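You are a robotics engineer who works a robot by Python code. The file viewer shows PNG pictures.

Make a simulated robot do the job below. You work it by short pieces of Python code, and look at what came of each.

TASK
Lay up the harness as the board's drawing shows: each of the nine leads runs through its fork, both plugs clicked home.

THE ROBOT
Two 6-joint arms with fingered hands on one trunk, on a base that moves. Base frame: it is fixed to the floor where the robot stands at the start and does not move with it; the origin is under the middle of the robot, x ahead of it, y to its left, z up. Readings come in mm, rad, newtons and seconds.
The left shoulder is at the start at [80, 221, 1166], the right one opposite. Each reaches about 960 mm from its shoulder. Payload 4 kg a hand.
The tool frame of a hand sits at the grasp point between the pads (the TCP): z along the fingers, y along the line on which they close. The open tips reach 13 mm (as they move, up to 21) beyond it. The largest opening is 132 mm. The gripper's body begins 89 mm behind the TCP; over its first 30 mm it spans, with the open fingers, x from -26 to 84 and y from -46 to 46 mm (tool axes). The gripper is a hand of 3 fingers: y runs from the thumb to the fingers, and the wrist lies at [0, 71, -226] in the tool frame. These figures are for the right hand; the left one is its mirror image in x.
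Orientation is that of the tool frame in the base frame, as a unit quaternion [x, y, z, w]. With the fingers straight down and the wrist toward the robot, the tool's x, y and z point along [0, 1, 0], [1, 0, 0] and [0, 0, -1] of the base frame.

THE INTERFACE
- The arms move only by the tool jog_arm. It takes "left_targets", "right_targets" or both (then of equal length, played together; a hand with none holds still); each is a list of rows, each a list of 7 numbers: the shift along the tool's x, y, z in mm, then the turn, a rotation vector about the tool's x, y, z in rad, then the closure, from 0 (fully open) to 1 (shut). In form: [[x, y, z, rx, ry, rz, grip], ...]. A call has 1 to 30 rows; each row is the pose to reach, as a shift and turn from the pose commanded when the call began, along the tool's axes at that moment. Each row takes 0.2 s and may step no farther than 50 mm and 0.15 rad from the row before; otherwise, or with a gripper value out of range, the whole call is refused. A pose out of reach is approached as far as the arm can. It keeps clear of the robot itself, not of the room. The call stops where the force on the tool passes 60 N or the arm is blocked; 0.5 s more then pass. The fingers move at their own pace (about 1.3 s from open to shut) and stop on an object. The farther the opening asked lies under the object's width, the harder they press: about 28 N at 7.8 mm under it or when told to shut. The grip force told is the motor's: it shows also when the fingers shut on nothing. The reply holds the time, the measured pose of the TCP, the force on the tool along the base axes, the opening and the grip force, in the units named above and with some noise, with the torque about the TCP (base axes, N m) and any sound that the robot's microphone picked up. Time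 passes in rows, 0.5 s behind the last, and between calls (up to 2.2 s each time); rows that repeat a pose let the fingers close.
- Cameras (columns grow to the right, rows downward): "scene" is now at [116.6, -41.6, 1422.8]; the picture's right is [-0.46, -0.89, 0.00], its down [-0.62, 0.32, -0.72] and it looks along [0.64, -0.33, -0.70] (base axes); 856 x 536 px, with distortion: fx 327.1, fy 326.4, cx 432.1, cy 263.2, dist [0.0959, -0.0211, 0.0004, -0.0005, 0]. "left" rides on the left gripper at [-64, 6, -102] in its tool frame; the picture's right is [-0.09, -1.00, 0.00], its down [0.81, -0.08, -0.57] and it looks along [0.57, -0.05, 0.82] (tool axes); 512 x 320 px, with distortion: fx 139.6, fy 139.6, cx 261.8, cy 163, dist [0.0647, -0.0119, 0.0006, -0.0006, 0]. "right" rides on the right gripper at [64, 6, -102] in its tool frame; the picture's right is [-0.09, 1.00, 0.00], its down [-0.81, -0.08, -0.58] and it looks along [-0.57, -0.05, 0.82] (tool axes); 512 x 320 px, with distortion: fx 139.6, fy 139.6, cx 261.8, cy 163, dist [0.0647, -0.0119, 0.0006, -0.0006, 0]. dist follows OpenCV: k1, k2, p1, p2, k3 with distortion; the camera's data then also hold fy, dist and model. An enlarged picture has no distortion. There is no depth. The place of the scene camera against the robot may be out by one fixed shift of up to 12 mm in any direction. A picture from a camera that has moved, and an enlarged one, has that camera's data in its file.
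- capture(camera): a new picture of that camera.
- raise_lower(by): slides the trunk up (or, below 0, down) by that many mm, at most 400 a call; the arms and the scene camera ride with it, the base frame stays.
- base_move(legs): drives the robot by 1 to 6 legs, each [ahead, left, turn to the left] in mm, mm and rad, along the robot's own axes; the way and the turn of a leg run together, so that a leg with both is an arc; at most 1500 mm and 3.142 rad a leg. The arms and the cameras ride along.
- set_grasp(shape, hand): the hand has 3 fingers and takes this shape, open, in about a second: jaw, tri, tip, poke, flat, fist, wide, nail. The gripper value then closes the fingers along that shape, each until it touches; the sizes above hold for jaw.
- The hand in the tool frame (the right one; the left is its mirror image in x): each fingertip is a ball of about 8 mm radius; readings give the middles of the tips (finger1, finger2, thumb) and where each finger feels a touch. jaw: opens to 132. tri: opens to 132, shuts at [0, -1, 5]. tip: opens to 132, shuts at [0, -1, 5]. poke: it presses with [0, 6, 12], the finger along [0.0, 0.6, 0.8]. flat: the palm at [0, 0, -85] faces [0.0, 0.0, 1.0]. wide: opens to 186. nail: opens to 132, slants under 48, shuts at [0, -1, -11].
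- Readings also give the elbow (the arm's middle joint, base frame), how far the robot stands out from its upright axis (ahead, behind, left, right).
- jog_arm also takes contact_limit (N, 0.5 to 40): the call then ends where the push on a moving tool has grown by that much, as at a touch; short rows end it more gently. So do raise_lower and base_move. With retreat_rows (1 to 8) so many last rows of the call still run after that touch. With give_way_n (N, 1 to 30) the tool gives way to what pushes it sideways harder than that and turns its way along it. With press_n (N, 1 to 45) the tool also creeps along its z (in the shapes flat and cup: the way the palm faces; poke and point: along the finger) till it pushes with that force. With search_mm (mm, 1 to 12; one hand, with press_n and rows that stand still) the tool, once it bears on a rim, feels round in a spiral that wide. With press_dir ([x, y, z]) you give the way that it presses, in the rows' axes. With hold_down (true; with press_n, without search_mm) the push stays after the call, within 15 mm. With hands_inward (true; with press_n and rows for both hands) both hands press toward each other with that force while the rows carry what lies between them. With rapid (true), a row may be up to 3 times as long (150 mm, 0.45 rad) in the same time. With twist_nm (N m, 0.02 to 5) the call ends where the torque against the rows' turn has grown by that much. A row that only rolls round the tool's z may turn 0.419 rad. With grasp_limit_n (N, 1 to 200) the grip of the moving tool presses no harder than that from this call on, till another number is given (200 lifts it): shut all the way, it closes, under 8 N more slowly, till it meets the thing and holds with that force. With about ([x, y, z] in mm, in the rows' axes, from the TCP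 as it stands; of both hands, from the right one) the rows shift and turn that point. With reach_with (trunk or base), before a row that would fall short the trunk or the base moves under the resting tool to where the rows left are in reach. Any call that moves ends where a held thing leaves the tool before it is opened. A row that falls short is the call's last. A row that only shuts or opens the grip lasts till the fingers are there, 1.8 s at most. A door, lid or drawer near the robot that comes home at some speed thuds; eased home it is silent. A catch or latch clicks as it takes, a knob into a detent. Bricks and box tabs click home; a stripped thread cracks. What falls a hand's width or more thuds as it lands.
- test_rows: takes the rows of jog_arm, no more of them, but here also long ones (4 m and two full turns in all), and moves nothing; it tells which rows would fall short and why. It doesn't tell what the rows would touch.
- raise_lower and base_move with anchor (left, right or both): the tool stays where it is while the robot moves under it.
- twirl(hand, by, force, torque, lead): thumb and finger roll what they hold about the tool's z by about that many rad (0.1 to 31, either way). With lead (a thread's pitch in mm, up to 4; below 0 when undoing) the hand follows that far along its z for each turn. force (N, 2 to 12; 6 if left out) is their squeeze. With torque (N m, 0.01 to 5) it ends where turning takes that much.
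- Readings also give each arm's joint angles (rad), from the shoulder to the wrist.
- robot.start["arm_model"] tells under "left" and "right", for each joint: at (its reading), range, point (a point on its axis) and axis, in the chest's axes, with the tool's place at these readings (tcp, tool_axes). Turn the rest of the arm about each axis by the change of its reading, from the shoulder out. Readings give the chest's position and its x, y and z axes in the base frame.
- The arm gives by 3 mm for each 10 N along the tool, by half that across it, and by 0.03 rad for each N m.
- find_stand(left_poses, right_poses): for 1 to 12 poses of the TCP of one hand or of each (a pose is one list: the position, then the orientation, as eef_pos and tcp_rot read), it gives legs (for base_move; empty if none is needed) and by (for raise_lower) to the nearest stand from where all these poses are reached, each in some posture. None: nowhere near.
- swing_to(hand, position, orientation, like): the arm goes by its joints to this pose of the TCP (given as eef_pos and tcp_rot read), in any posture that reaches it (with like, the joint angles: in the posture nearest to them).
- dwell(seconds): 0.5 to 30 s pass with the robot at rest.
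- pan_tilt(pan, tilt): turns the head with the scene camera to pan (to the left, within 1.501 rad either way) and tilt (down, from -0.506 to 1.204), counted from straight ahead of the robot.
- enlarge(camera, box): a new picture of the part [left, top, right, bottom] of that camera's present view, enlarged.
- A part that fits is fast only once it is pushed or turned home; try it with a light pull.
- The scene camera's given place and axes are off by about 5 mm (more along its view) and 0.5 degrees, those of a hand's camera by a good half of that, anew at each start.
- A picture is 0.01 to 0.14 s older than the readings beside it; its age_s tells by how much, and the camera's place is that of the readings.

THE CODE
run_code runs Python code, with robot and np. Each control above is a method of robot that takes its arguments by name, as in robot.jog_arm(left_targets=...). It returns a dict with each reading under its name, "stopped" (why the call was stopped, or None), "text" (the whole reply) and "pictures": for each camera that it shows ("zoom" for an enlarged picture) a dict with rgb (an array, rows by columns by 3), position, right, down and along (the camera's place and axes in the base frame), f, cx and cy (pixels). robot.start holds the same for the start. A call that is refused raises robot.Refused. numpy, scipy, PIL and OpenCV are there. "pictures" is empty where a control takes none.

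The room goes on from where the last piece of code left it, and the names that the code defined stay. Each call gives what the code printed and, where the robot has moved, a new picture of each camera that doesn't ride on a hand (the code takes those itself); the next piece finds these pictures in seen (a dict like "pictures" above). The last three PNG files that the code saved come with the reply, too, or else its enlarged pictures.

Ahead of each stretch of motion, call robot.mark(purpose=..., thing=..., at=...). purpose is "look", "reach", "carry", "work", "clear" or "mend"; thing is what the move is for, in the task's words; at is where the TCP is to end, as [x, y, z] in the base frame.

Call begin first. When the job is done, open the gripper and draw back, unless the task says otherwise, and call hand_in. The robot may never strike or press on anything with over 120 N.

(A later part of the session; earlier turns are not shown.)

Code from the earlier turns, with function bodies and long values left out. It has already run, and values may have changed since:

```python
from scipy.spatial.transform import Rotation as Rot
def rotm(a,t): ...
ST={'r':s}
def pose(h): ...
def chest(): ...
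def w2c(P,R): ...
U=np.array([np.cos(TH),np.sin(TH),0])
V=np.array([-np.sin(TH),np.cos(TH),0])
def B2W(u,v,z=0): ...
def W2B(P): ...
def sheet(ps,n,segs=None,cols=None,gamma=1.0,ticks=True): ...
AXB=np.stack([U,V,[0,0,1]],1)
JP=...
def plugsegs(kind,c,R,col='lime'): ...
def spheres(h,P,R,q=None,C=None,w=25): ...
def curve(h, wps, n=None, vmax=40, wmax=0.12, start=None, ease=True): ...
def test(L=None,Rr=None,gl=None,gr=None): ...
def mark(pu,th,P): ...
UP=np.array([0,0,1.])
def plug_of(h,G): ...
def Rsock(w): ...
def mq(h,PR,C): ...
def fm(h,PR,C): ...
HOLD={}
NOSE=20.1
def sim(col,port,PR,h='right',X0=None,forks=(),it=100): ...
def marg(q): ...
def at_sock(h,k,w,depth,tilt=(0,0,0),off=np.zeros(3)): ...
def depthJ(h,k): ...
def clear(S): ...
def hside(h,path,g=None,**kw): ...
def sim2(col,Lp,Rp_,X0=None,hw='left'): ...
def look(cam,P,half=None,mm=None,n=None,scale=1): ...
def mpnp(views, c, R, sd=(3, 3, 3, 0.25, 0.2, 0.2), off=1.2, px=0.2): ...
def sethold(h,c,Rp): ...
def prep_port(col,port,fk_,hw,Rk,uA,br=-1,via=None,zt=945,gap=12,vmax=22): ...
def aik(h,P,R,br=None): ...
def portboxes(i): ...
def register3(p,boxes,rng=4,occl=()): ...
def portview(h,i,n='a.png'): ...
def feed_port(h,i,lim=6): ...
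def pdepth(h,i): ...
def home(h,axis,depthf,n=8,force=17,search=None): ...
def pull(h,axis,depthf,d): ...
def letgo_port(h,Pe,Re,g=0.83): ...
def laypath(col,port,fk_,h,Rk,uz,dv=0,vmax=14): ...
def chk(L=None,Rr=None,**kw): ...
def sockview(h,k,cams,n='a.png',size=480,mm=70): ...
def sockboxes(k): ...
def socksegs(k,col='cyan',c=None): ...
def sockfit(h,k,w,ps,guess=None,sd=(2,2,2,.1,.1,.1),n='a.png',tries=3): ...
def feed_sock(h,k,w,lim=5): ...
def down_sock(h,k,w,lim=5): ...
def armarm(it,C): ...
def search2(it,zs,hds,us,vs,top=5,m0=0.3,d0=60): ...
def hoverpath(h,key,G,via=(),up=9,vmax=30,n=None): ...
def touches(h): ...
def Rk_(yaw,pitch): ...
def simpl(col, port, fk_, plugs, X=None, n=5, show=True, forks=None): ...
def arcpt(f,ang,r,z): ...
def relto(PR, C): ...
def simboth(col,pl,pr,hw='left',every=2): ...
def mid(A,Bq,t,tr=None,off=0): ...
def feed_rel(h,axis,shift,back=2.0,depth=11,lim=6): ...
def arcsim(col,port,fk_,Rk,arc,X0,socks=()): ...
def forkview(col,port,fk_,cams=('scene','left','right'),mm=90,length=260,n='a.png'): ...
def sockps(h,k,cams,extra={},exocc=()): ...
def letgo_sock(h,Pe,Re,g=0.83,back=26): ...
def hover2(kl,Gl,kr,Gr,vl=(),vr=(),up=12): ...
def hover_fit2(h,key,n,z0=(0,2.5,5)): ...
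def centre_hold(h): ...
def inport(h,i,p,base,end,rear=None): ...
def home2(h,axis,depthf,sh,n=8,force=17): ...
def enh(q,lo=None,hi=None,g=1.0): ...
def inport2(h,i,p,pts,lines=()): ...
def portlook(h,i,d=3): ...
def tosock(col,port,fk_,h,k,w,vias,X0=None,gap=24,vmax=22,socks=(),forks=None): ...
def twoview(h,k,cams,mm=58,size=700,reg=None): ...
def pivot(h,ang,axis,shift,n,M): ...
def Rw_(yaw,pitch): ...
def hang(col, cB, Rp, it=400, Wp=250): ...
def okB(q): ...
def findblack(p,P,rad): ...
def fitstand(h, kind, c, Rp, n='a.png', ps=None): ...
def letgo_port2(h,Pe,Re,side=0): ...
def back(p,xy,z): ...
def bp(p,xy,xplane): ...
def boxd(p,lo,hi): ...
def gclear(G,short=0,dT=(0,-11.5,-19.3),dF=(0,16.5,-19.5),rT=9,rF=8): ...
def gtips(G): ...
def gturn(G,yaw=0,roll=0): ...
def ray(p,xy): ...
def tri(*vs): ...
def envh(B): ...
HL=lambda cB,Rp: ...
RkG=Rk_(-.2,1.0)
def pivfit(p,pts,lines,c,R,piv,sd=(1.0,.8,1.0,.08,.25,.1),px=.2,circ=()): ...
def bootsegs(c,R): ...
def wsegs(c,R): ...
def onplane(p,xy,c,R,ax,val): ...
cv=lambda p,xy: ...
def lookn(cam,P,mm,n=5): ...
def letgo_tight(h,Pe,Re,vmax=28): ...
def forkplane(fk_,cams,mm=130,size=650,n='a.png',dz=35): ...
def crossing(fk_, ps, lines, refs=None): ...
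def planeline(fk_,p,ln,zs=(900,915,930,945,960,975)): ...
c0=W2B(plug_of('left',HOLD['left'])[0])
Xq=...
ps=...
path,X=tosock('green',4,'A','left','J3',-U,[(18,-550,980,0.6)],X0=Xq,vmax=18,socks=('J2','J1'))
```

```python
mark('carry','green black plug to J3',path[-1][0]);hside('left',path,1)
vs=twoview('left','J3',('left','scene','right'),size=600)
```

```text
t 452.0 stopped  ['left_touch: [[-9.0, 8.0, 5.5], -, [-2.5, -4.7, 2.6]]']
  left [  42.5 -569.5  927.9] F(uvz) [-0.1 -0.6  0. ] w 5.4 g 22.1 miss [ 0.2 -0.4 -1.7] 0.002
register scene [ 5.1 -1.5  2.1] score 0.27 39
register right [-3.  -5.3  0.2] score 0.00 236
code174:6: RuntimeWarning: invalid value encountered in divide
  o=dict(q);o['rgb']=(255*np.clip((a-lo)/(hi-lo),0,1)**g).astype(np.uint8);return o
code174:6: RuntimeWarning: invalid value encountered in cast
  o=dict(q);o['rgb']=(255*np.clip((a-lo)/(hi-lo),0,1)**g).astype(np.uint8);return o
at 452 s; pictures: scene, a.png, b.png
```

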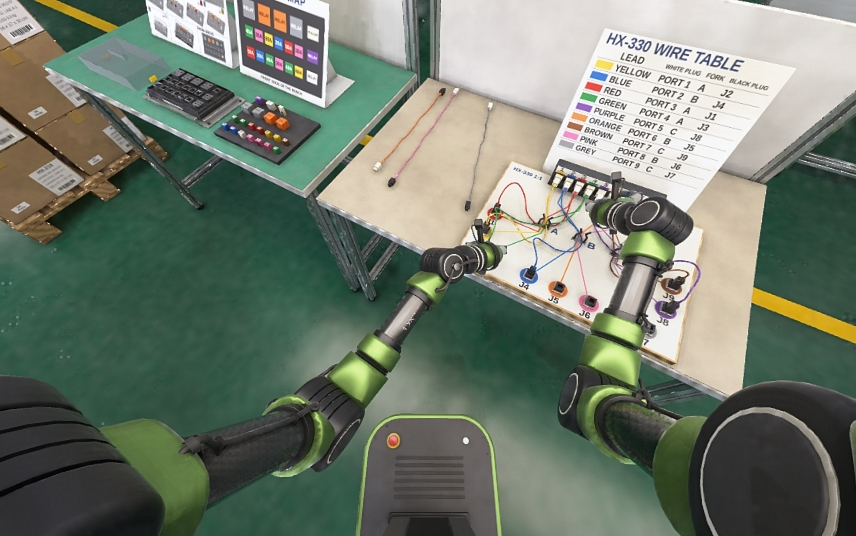

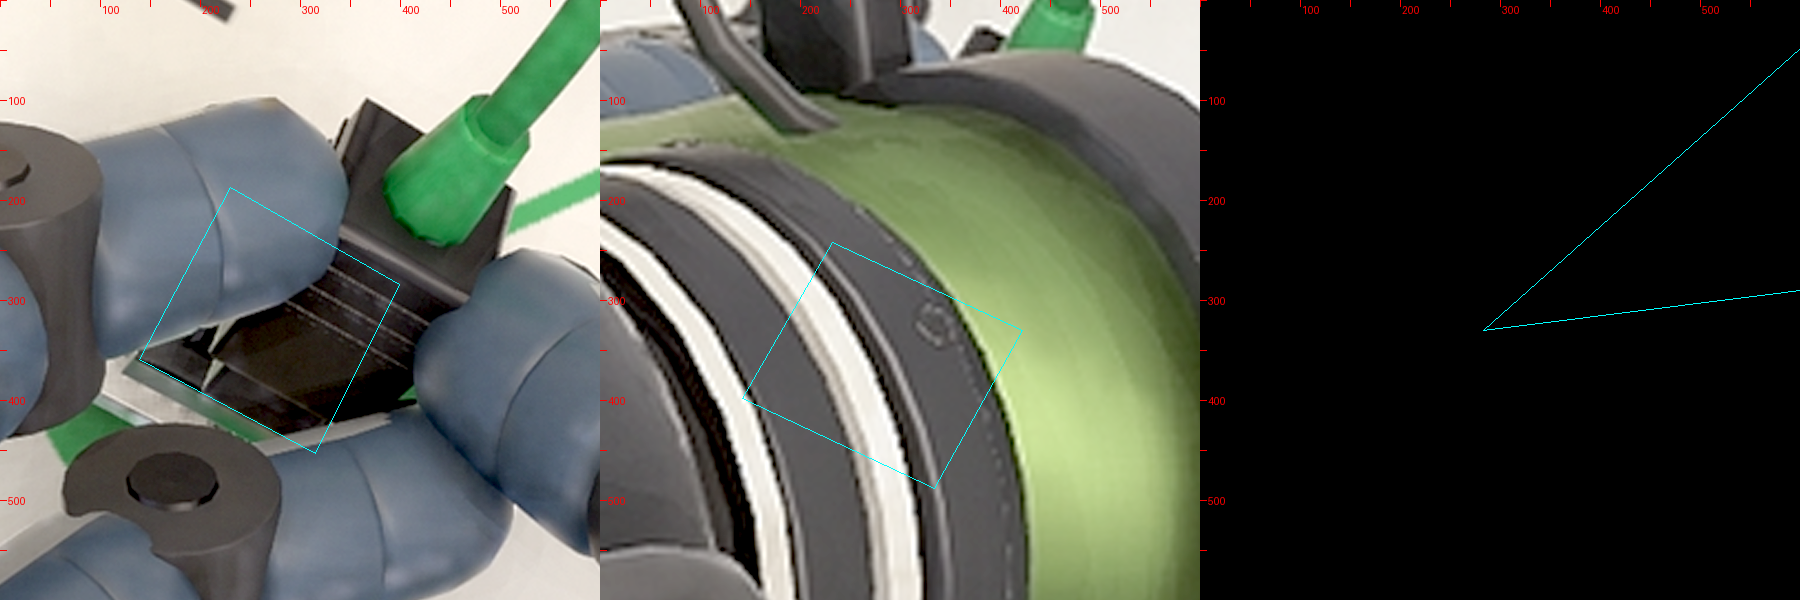

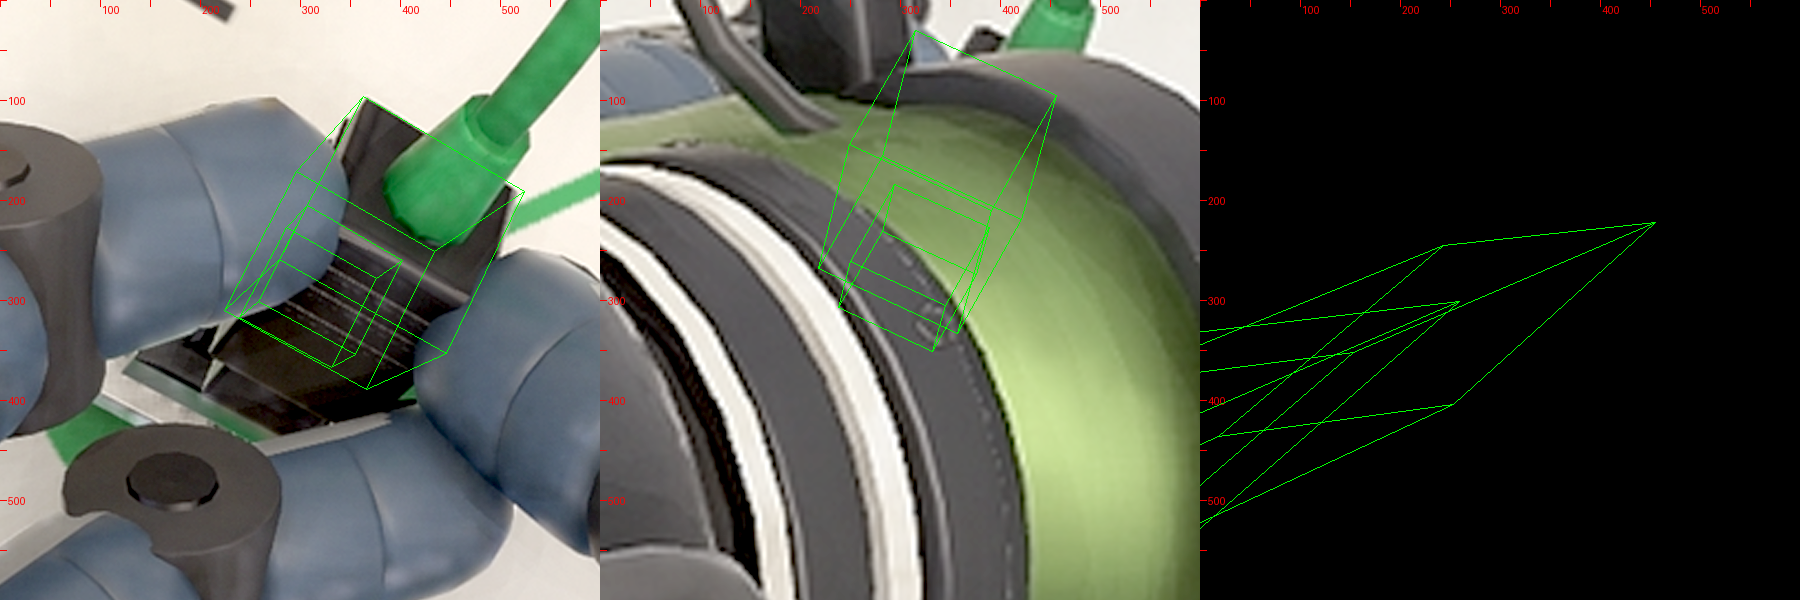

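```python
def camview(h,P,R,T):
    sx=1 if h=='right' else -1;o=P+R@[64*sx,6,-102];al=R@[-.57*sx,-.05,.82];ri=R@[-.09,sx,0];dn=np.cross(al,ri);d=T-o
    return W2B(o).round(),np.round([261.8+139.6*(d@ri)/(d@al),163+139.6*(d@dn)/(d@al)]),round(np.degrees(np.arcsin(-d[2]/np.linalg.norm(d)))),round(np.linalg.norm(d))
P,R=pose('right');T=B2W(*JP['J3'])+UP*12
for yw in(0,.3,.6):
  for pB in((160,-770,985),(140,-760,990),(170,-790,975)):
    R2=rotm([0,0,1],yw)@R;print(yw,pB,camview('right',B2W(*pB),R2,T),fm('right',(B2W(*pB),R2),chest()))
```

```text
0 (160, -770, 985) (array([ 104., -739., 1087.]), array([-109.,  243.]), 46, 260) 0.31 [0.4, -0.1, 1.9, 0.5, -1.2, 0.9]
0 (140, -760, 990) (array([  84., -729., 1092.]), array([-40., 214.]), 49, 254) 0.26 [0.3, -0.1, 2.0, 0.5, -1.2, 0.9]
0 (170, -790, 975) (array([ 114., -759., 1077.]), array([-235.,  262.]), 41, 270) 0.32 [0.4, -0.1, 1.9, 0.5, -1.2, 0.8]
0.3 (160, -770, 985) (array([  98., -757., 1087.]), array([-48., 146.]), 43, 272) 0.36 [0.5, -0.0, 1.9, 0.7, -1.4, 0.5]
0.3 (140, -760, 990) (array([  78., -747., 1092.]), array([  6., 139.]), 46, 265) 0.31 [0.5, -0.1, 1.9, 0.7, -1.4, 0.6]
0.3 (170, -790, 975) (array([ 108., -777., 1077.]), array([-126.,  132.]), 39, 282) 0.38 [0.6, -0.0, 1.8, 0.7, -1.4, 0.5]
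0.6 (160, -770, 985) (array([  96., -776., 1087.]), array([26., 87.]), 41, 285) 0.32 [0.6, 0.1, 1.8, 0.8, -1.7, 0.2]
0.6 (140, -760, 990) (array([  76., -766., 1092.]), array([64., 92.]), 43, 279) 0.32 [0.6, 0.0, 1.8, 0.8, -1.7, 0.3]
0.6 (170, -790, 975) (array([ 106., -796., 1077.]), array([-16.,  64.]), 36, 296) 0.31 [0.6, 0.1, 1.7, 0.8, -1.7, 0.2]
at 452 s; pictures: none, as the robot has not moved
```

```python
def viewpose(h,T,pBs,elev=42,top=4,yaws=(0,.2,.4,.6,-.2,-.4,-.6),rolls=(0,-.3,-.6,-.9,.3,.6,.9),R0=None,uside=(-40,90),occ=None):
    P,R=pose(h);R=R if R0 is None else R0;out=[];C=chest();ho='left' if h=='right' else 'right';So=spheres(ho,*pose(ho),aik(ho,*w2c(*pose(ho))),C)
    for pB in pBs:
      for yw in yaws:
        for rl in rolls:
            R2=rotm([0,0,1],yw)@R@rotm([0,0,1],rl);P2=B2W(*pB);o,px,el,d=camview(h,P2,R2,T);sx=1 if h=='right' else -1
            if not(70<px[0]<450 and 45<px[1]<275 and el<=elev and (T-B2W(*o))@(R2@[-.57*sx,-.05,.82])>0 and uside[0]<o[0]-W2B(T)[0]<uside[1]): continue
            cam=B2W(*o);dd=(T-cam)/np.linalg.norm(T-cam)
            own=[(P2+R2@np.array(a,float),r_) for a,r_ in(((0,-20,4),12),((0,-32,-18),14),((0,-44,-44),16),((0,-36,-75),18),((12,20,5),11),((-12,20,5),11),((12,35,-16),13),((12,43,-43),15),((-12,43,-43),15),((12,35,-75),16))]
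            if min(np.linalg.norm(np.cross(a-cam,dd))-r_ for a,r_ in own)<12: continue
            q=mq(h,(P2,R2),C);m=marg(q)
            if m<.15: continue
            S=spheres(h,P2,R2,q,C);aa=min(np.linalg.norm(a[0]-b[0])-a[1]-b[1] for a in S for b in So)
            if aa<25 or clear(S).min()<45: continue
            out.append((round(np.linalg.norm(P2-P)/200+Rot.from_matrix(pose(h)[1].T@R2).magnitude()+d/300,2),pB,yw,rl,o.tolist(),px.tolist(),el,d,round(m,2),round(aa),(P2,R2)))
    out.sort(key=lambda a:a[0])
    for o in out[:top]: print(o[:-1])
    return [o[-1] for o in out]
vp=viewpose('right',T,[(u,v,z) for u in(130,160,190) for v in(-740,-770,-800) for z in(975,995)])
```

```text
(np.float64(2.03), (160, -740, 975), 0.6, 0.3, [109.0, -760.0, 1082.0], [84.0, 160.0], 42, 272, np.float64(0.43), 123)
(np.float64(2.05), (190, -800, 975), 0.4, 0.6, [142.0, -827.0, 1082.0], [73.0, 236.0], 33, 332, np.float64(0.42), 181)
(np.float64(2.07), (160, -770, 995), 0.6, 0.3, [109.0, -790.0, 1102.0], [85.0, 153.0], 41, 307, np.float64(0.37), 152)
(np.float64(2.09), (160, -770, 975), 0.4, 0.6, [112.0, -797.0, 1082.0], [104.0, 219.0], 37, 301, np.float64(0.33), 141)
at 452 s; pictures: none, as the robot has not moved
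```

```python
path=curve('right',[vp[3]],vmax=28)
if chk(None,path) and test(None,path,None,.83):
    mark('look','green black plug over J3',path[-1][0]);hside('right',path,.83)
    vs=twoview('left','J3',('left','right'),size=800,mm=62)
    sheet([enh(p,g=.55) for p in vs],'c.png')
```

```text
right 5 rows; joint margin 0.33@4 jump 0.14 clear tips 70@1 fingers 111 body 118 cam 182 arm 216 q_end [ 0.59 -0.06  0.    1.77  1.12 -1.28  0.69]
arm-arm 141@4
test: every row is in reach
t 453.6 stopped  []
  right [ 160.3 -772.4  974.3] F(uvz) [-0.2 -0.  -0.1] w 23.5 g 0.1 miss [ 0.3 -2.4 -0.7] 0.004
register right [-1.1  1.  -0.2] score 0.60 233
at 454 s; pictures: scene, a.png, b.png, c.png
```

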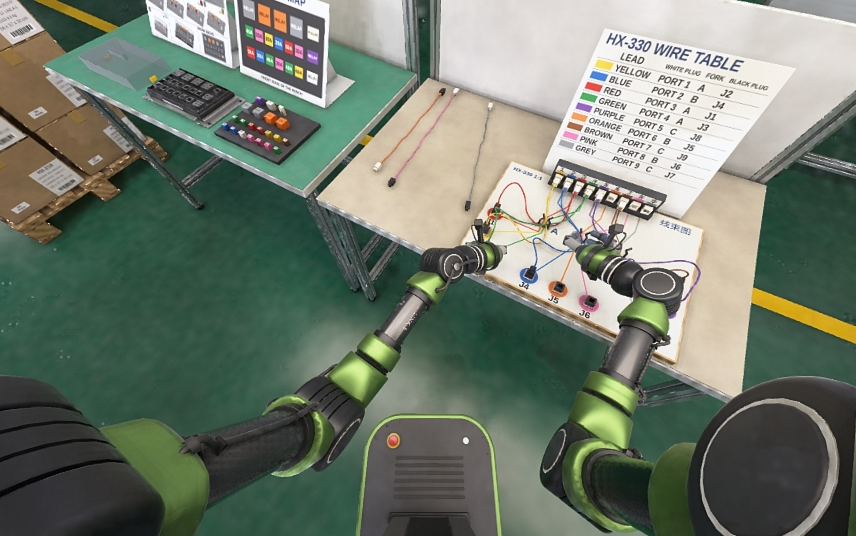

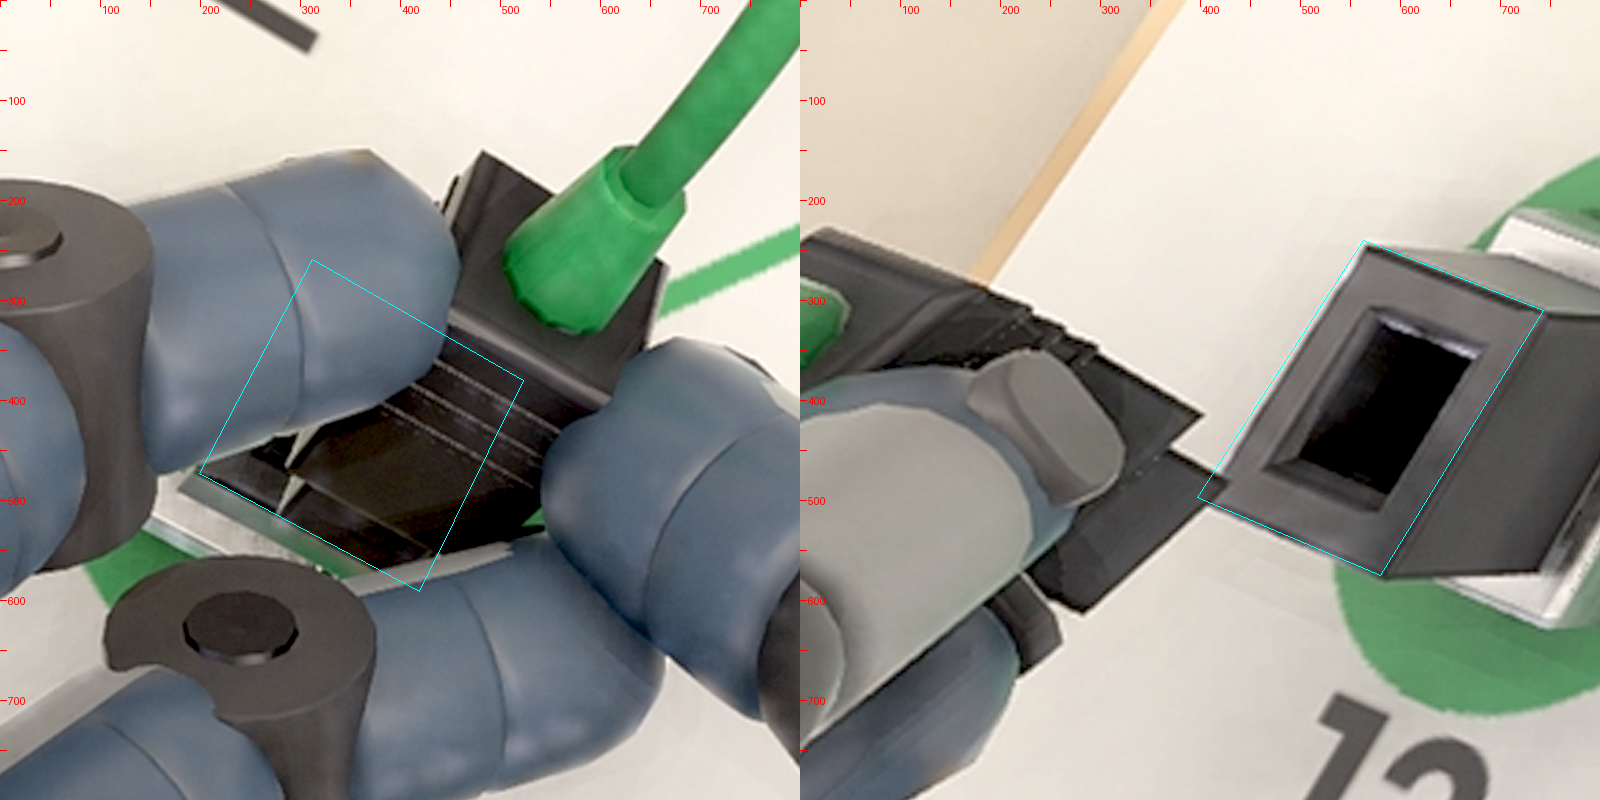

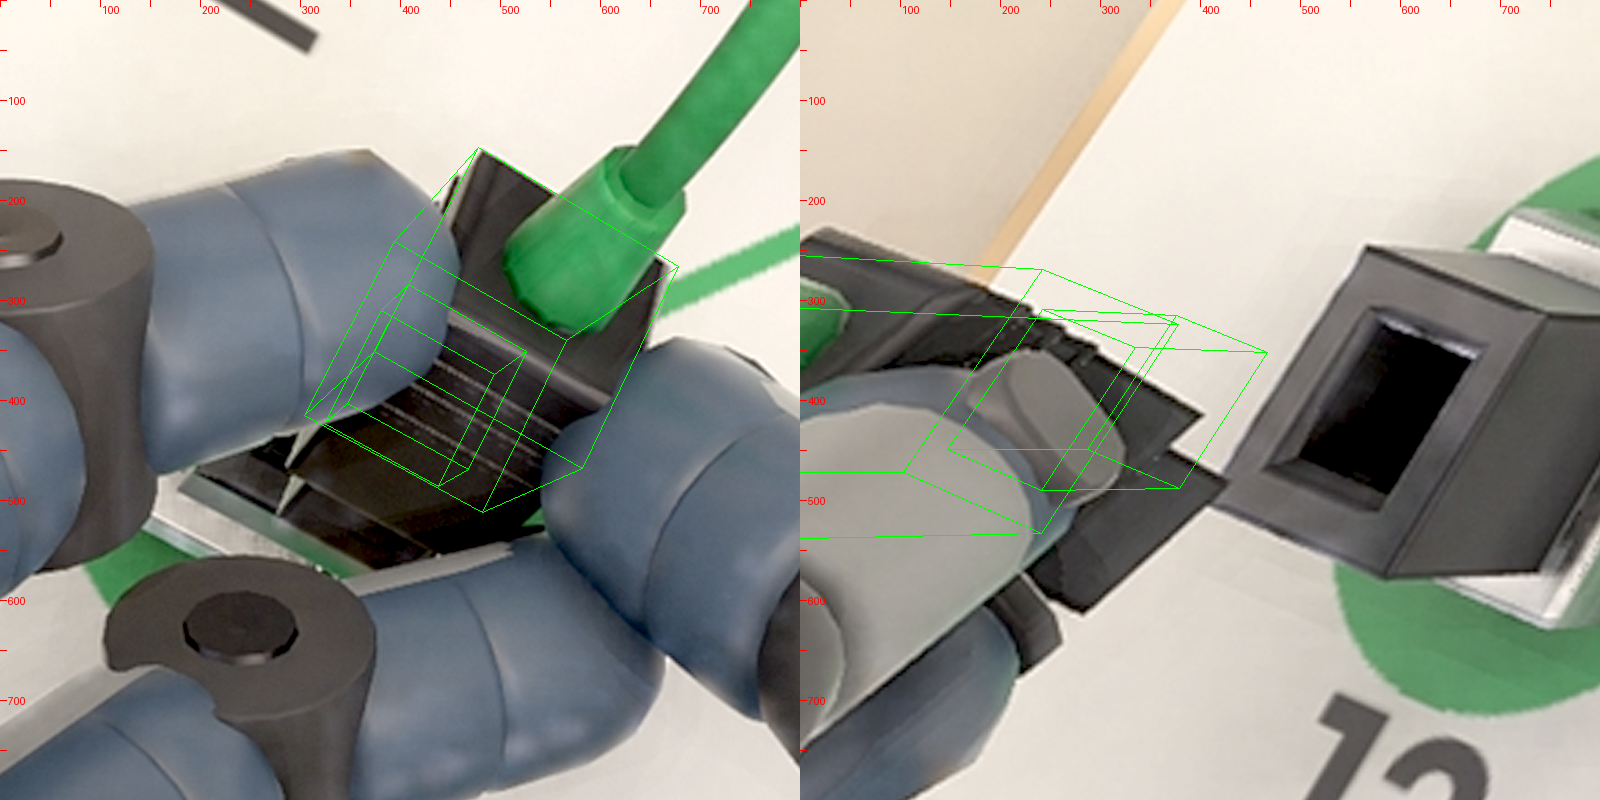

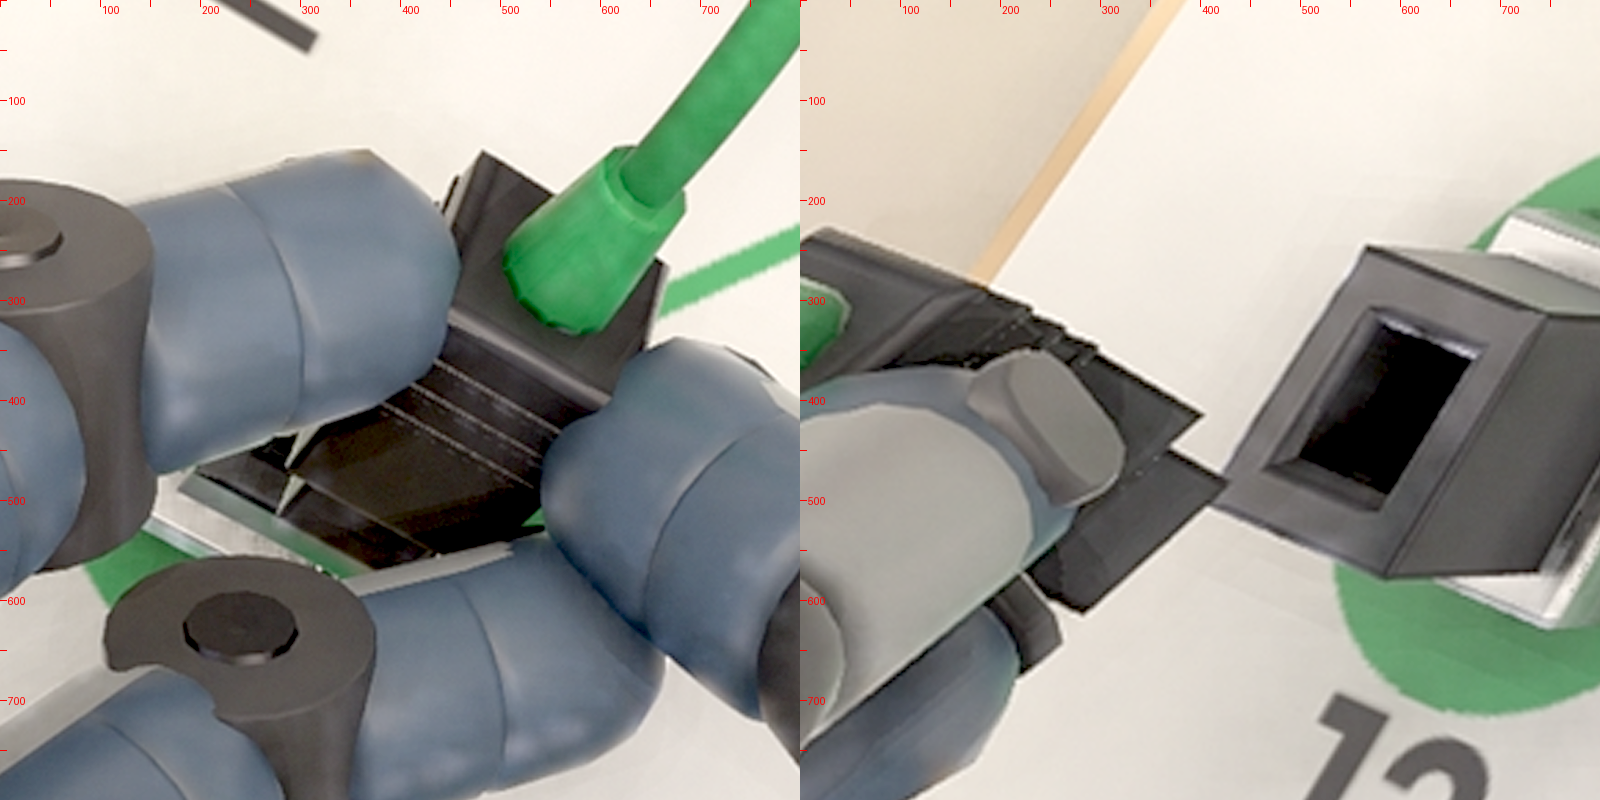

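```python
def pxshift(p,d):
    q=dict(p);q['cx']=p['cx']+d[0];q['cy']=p['cy']+d[1];return q
vL=pxshift(vs[0],(-5,-3));vR=pxshift(vs[1],(3.5,4))
c,Rp=plug_of('left',HOLD['left']);M=c+Rp@[-6,0,4];Rq=Rp@rotm([0,1,0],-.33);cq=M-Rq@[-6,0,4]
cf,Rf=mpnp([(vL,[((-10,-7.25,-7.25),(483,151)),((-10,7.25,-7.25),(668,263)),((11,-7.25,7.25),(287,467)),((19.8,-5,5),(277,514))],[((11,-7,7.25),(11,7,7.25),[(432,553)])]),
 (vR,[((11,7.25,-7.25),(403,414)),((19.8,5,-5),(428,482)),((19.8,5,5),(283,614)),((-10,-7.25,-7.25),(28,228))],[])],cq,Rq,off=.5)
print('nose off',(W2B(cf+Rf[:,0]*NOSE)-JP['J3']).round(1),'tilt',Rot.from_matrix(Rsock(-U).T@Rf).as_rotvec().round(3).tolist())
sheet([enh(vL,g=.55),enh(vR,g=.55)],'a.png',plugsegs('k',cf,Rf)+socksegs('J3'));sethold('left',cf,Rf);touches('left')
for d in(-9,9):
    PR=at_sock('left','J3',-U,d);print(fm('left',PR,chest()),chk([PR],None))
```

```text
pnp d [ 0.8  1.1 -2.1] [-0.028, -0.115, -0.067] off [-0.3  0.1] sd [0.29 0.12 0.22 0.02 0.01 0.02] res [ 0.2 -0.  -0.1  0.1  0.   0.  -0.2  0.1  0.3  0.   0.1  0.2  0.2  0.1  0.1 -0.2 -0.5]
nose off [-9.1 -0.3 12.7] tilt [-0.02, -0.446, -0.069]
tips [[-5.9, -14.1, 5.5], [6.2, 11.2, 15.1], [-6.0, 11.8, 6.8]]
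left contacts on plug [[-5.2, -8.7, 6.6], [-5.5, 7.7, 7.5]]
left 1 rows; joint margin 0.06@0 jump 0.00 clear tips 14@0 fingers 39 body 920 cam 976 arm 951 q_end [-0.57  0.07  0.    1.29 -1.24  0.55 -2.94]
arm-arm 161@0
left plug clearance min 8@0 end 8
0.06 [-0.6, 0.1, 1.3, -1.2, 0.5, -2.9] True
left 1 rows; joint margin -0.04@0 jump 0.00 clear tips -4@0 fingers 21 body 902 cam 958 arm 937 q_end [-0.57  0.09  0.    1.21 -1.15  0.57 -3.05]
arm-arm 166@0
left plug clearance min -10@0 end -10
-0.04 [-0.6, 0.1, 1.2, -1.2, 0.6, -3.0] False
at 454 s; pictures: a.png
```

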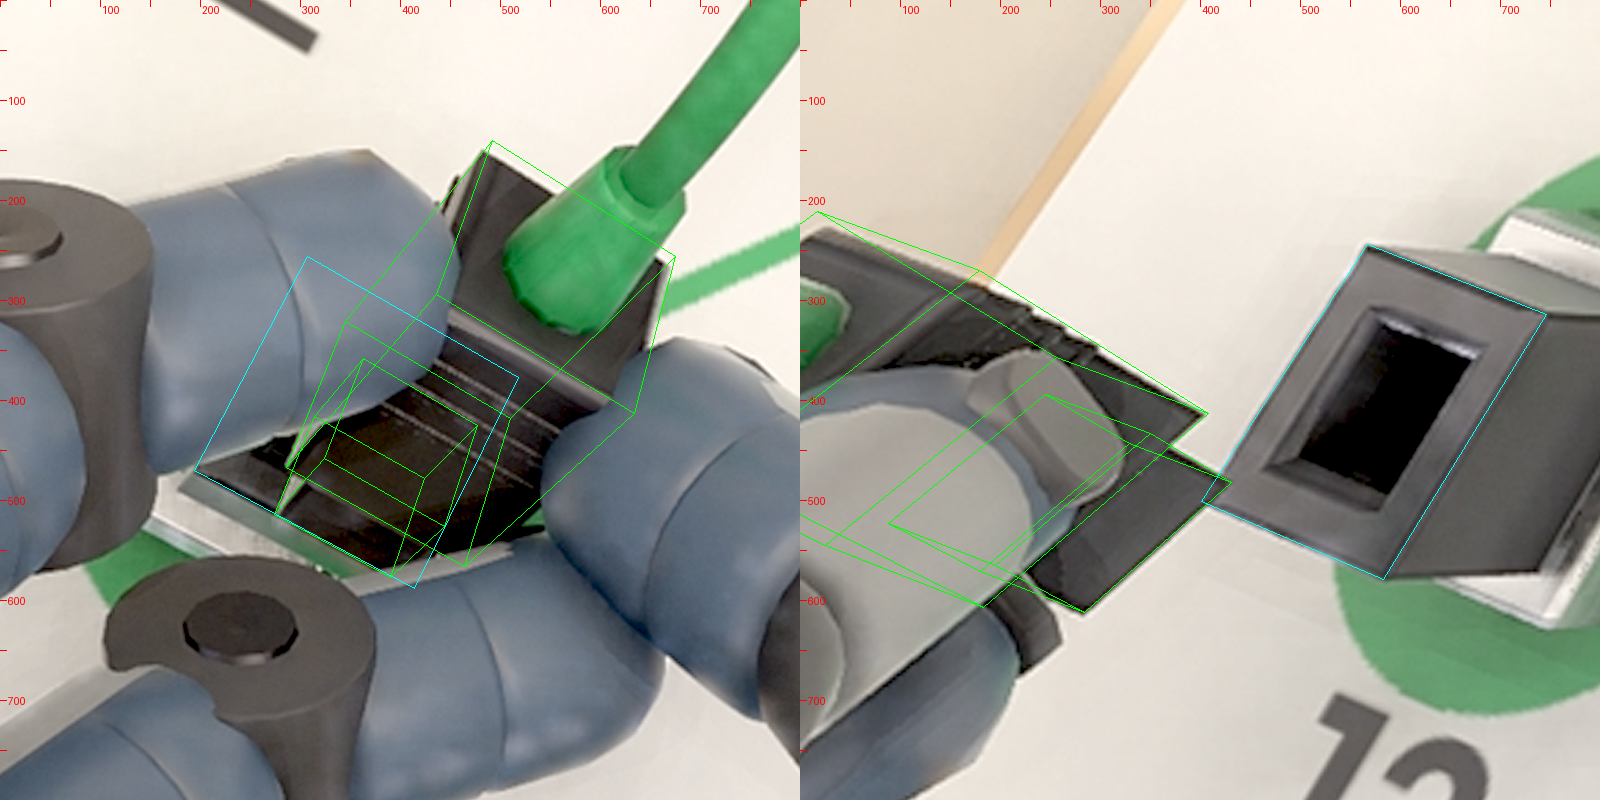

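```python
PR=at_sock('left','J3',-U,-4.5,tilt=(0,-.26,0),off=-U*0.5);path=curve('left',[PR],vmax=5,wmax=.05)
if chk(path,None) and test(path,None,1,None):
    mark('work','green black plug into J3',at_sock('left','J3',-U,9,tilt=(0,-.26,0))[0]);hside('left',path,1)
    vs=twoview('left','J3',('left','right'),size=800,mm=62);sheet([enh(p,g=.55) for p in vs],'b.png',plugsegs('k',*plug_of('left',HOLD['left']))+socksegs('J3'));sheet([enh(p,g=.55) for p in vs],'a.png')
```

```text
left 4 rows; joint margin 0.41@3 jump 0.15 clear tips 12@3 fingers 47 body 110 cam 141 arm 994 q_end [-0.56  0.11  0.    1.4  -1.92  0.56 -2.14]
arm-arm 146@0
left plug clearance min 3@3 end 3
test: every row is in reach
t 454.9 stopped  ['left_touch: [[-9.0, 8.8, 5.2], -, [-2.1, -5.1, 3.4]]']
  left [  46.1 -567.   921.6] F(uvz) [ 0.4 -0.4 -0.1] w 5.4 g 21.7 miss [-0.1  0.4  2.3] 0.005
register right [-0.8  0.7 -0.1] score 0.57 218
at 455 s; pictures: scene, b.png, a.png
```

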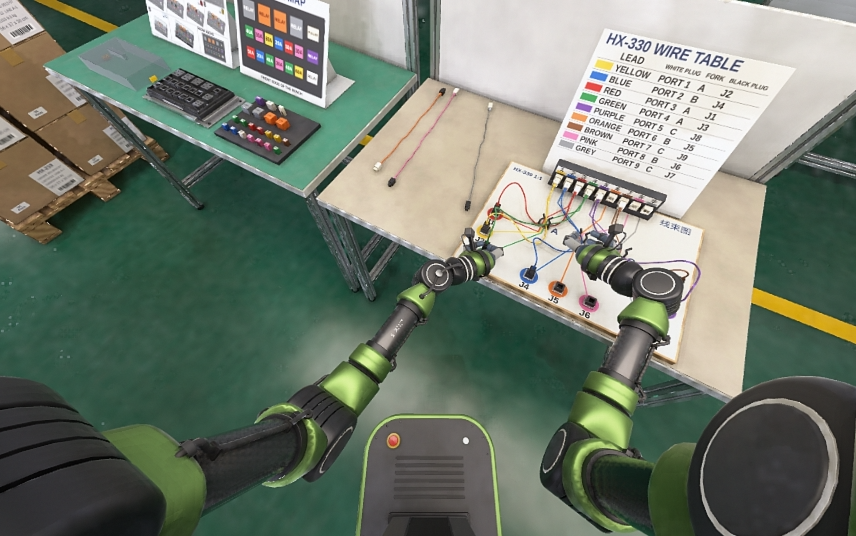

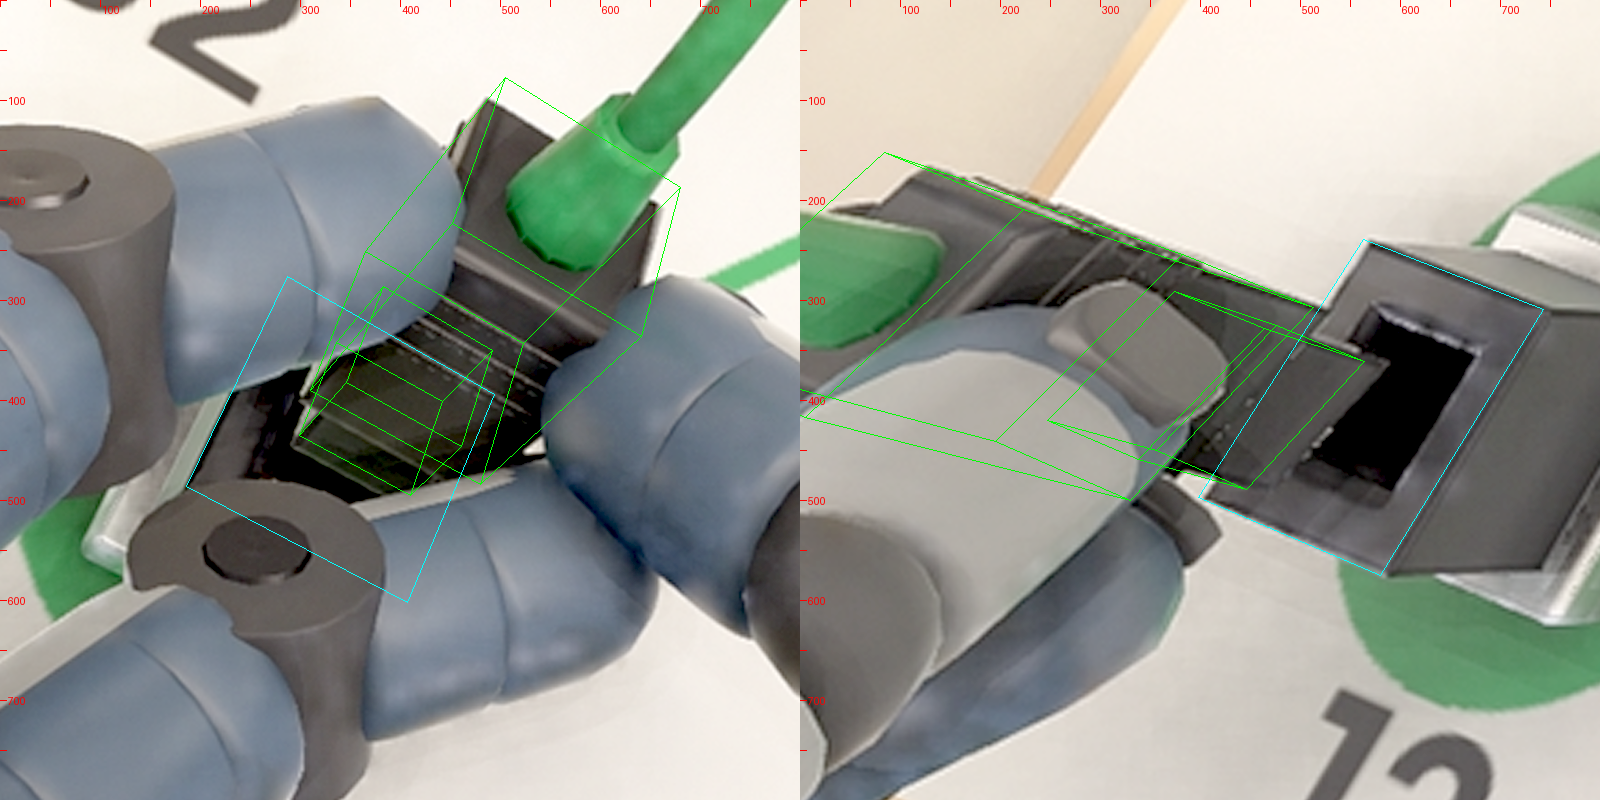

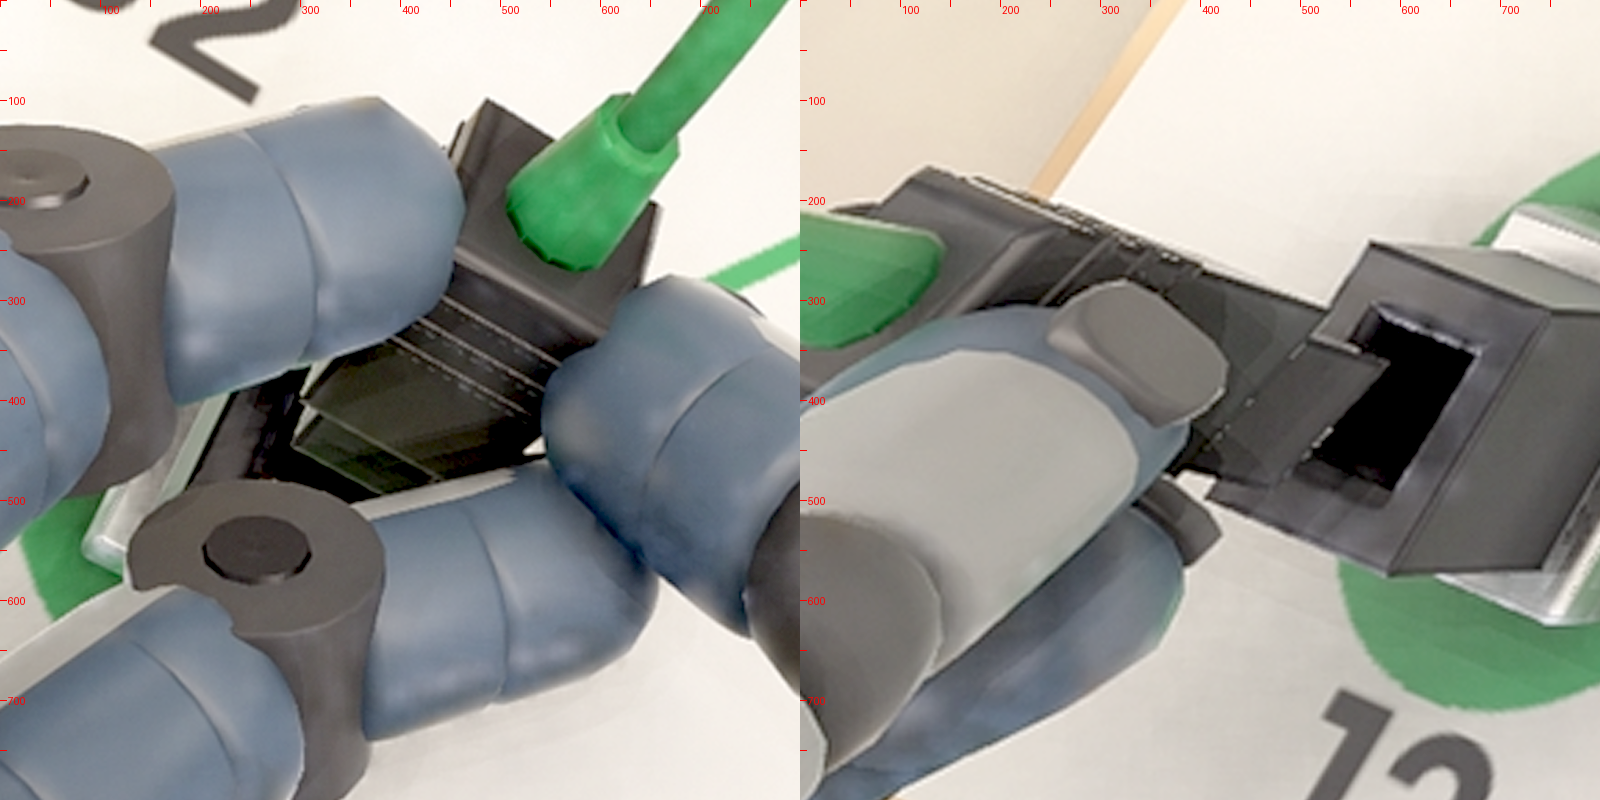

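```python
def freshpose(h):
    # the hand's settled place, from its camera's place in a new picture
    p=robot.capture(camera=h)['pictures'][h];P,R=pose(h);sx=1 if h=='right' else -1
    d=np.array(p['position'])-(P+R@CAMOFF[h]);ST['r'][h+'_eef_pos']=(P+d).tolist();return (AXB.T@d).round(1)
CAMOFF={'left':np.array([-64.,6,-102]),'right':np.array([64.,6,-102])}
P,R=pose('right');print(R.T@(np.array(robot.capture(camera='right')['pictures']['right']['position'])-P))
print(freshpose('left'))
vL=pxshift(vs[0],(0,0));vR=pxshift(vs[1],(7,2))
c,Rp=plug_of('left',HOLD['left'])
cf,Rf=mpnp([(vL,[((-10,-7.25,-7.25),(487,99)),((-10,7.25,-7.25),(662,205)),((11,-7.25,7.25),(301,399)),((19.8,-5,5),(293,443))],[((11,-7,7.25),(11,7,7.25),[(440,483)]),((19.8,-5,5),(19.8,5,5),[(385,494)])]),
 (vR,[((11,7.25,-7.25),(527,311)),((19.8,5,-5),(589,361)),((-10,-7.25,-7.25),(128,167))],[((19.8,5,-5),(19.8,5,5),[(520,440)])])],c,Rp,sd=(2,1,1,.03,.05,.03),off=.5)
print('nose off',(W2B(cf+Rf[:,0]*NOSE)-JP['J3']).round(1),'tilt',Rot.from_matrix(Rsock(-U).T@Rf).as_rotvec().round(3).tolist())
sheet([enh(vL,g=.55),enh(vR,g=.55)],'a.png',plugsegs('k',cf,Rf)+socksegs('J3'));sethold('left',cf,Rf)
```

```text
[  63.88    5.78 -101.4 ]
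[ 0.3 -0.2 -0.4]
pnp d [ 1.2 -0.3  0.4] [0.014, 0.01, 0.009] off [-0.3 -0.3] sd [0.26 0.12 0.24 0.02 0.01 0.01] res [ 0.1  0.  -0.2  0.2  0.1 -0.1 -0.1  0.1  0.5 -0.1  0.4  0.1  0.   0.3 -0.4 -0.3 -0. ]
nose off [-0.8  0.2  5.3] tilt [0.014, -0.249, 0.015]
tips [[-7.2, -13.7, 5.2], [5.0, 11.6, 14.6], [-7.1, 12.2, 6.2]]
at 455 s; pictures: a.png
```

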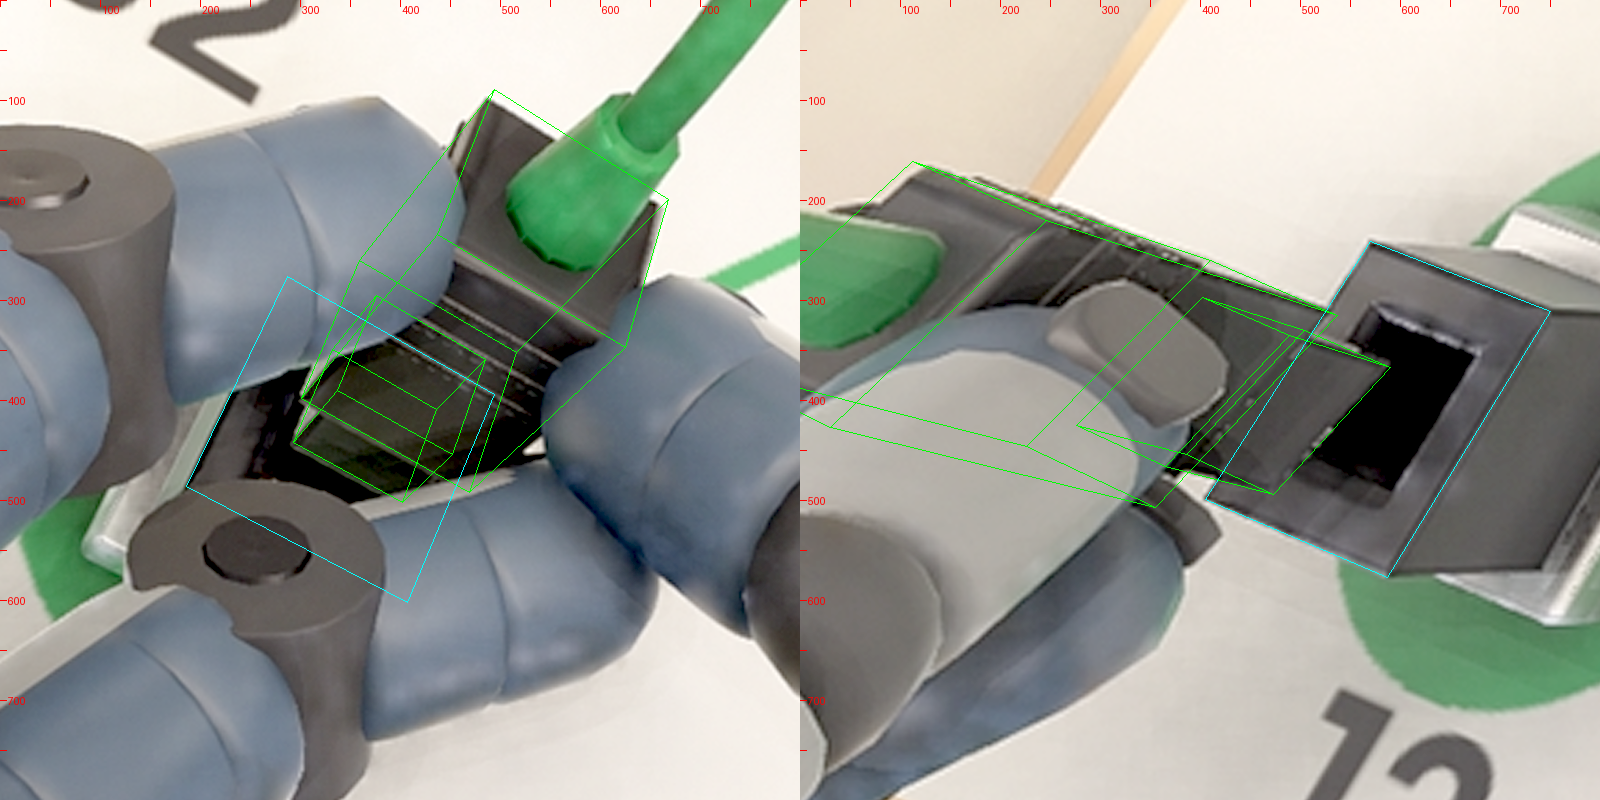

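```python
def lever_path(h,k,w,tilt0,piv,d0=1.3,d1=2.8,n=5,u0=-0.3,deep=9,dv=0):
    c,Rp=plug_of(h,HOLD[h]);P,R=pose(h);piv=np.array(piv,float);M0=c+Rp@piv;dn=depthJ(h,k)[2]
    def M(t,d,u):
        Rq=Rsock(w)@rotm([0,1,0],t);return B2W(*JP[k])+U*u+V*dv-UP*d+Rq@(piv-[NOSE,0,0])
    seq=[(tilt0,d,u0) for d in np.linspace(dn+1.5,d0,max(2,int((d0-dn)/1.2)))]+[(tilt0*(1-s),d0+(d1-d0)*s,u0*(1-s)) for s in np.linspace(0,1,n+1)[1:]]+[(0,d,0) for d in np.arange(d1+1,deep,1.0)]
    return [(P+M(*s)-M0,R) for s in seq]
def reseat(h,k,w,piv):
    # the plug stands upright in the socket: turn the hold about the pinch accordingly
    c,Rp=plug_of(h,HOLD[h]);piv=np.array(piv,float);t=Rot.from_matrix(Rsock(w).T@Rp).as_rotvec()[1];R2=Rp@rotm([0,1,0],-t);sethold(h,c+Rp@piv-R2@piv,R2)
pv=(-7.1,0,5.7);path=lever_path('left','J3',-U,-.25,pv);print(len(path),chk(path,None))
r=hside('left',path,1,contact_limit=6);print(ST['r']['left_ft_torque']);H0=HOLD['left'];reseat('left','J3',-U,pv);print(depthJ('left','J3'))
vs=twoview('left','J3',('left','right'),size=700,mm=62);sheet([enh(p,g=.55) for p in vs],'a.png',plugsegs('k',*plug_of('left',HOLD['left']))+socksegs('J3'));sheet([enh(p,g=.55) for p in vs],'b.png')
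```

```text
left 16 rows; joint margin 0.40@15 jump 0.01 clear tips 6@8 fingers 34 body 113 cam 130 arm 984 q_end [-0.56  0.1   0.    1.38 -1.85  0.55 -2.21]
arm-arm 152@0
left plug clearance min -11@15 end -11
16 True
t 458.4 stopped stopped in row 15 (left hand): the force on the tool changed by as much as  ['left_touch: [[-8.7, 8.1, 5.5], -, [-1.9, -5.7, 3.6]]']
  left [  40.8 -567.   910.3] F(uvz) [2.8 0.8 2. ] w 5.8 g 22.2 miss [0.6 0.9 3.8] 0.006
[-0.01, -0.05, -0.02]
tips [[-7.1, -13.7, 5.2], [2.0, 12.1, 17.4], [-7.3, 12.2, 6.2]]
[-0.6 -0.5  5. ]
register right [-0.8  0.9 -0.1] score 0.59 158
at 458 s; pictures: scene, a.png, b.png
```

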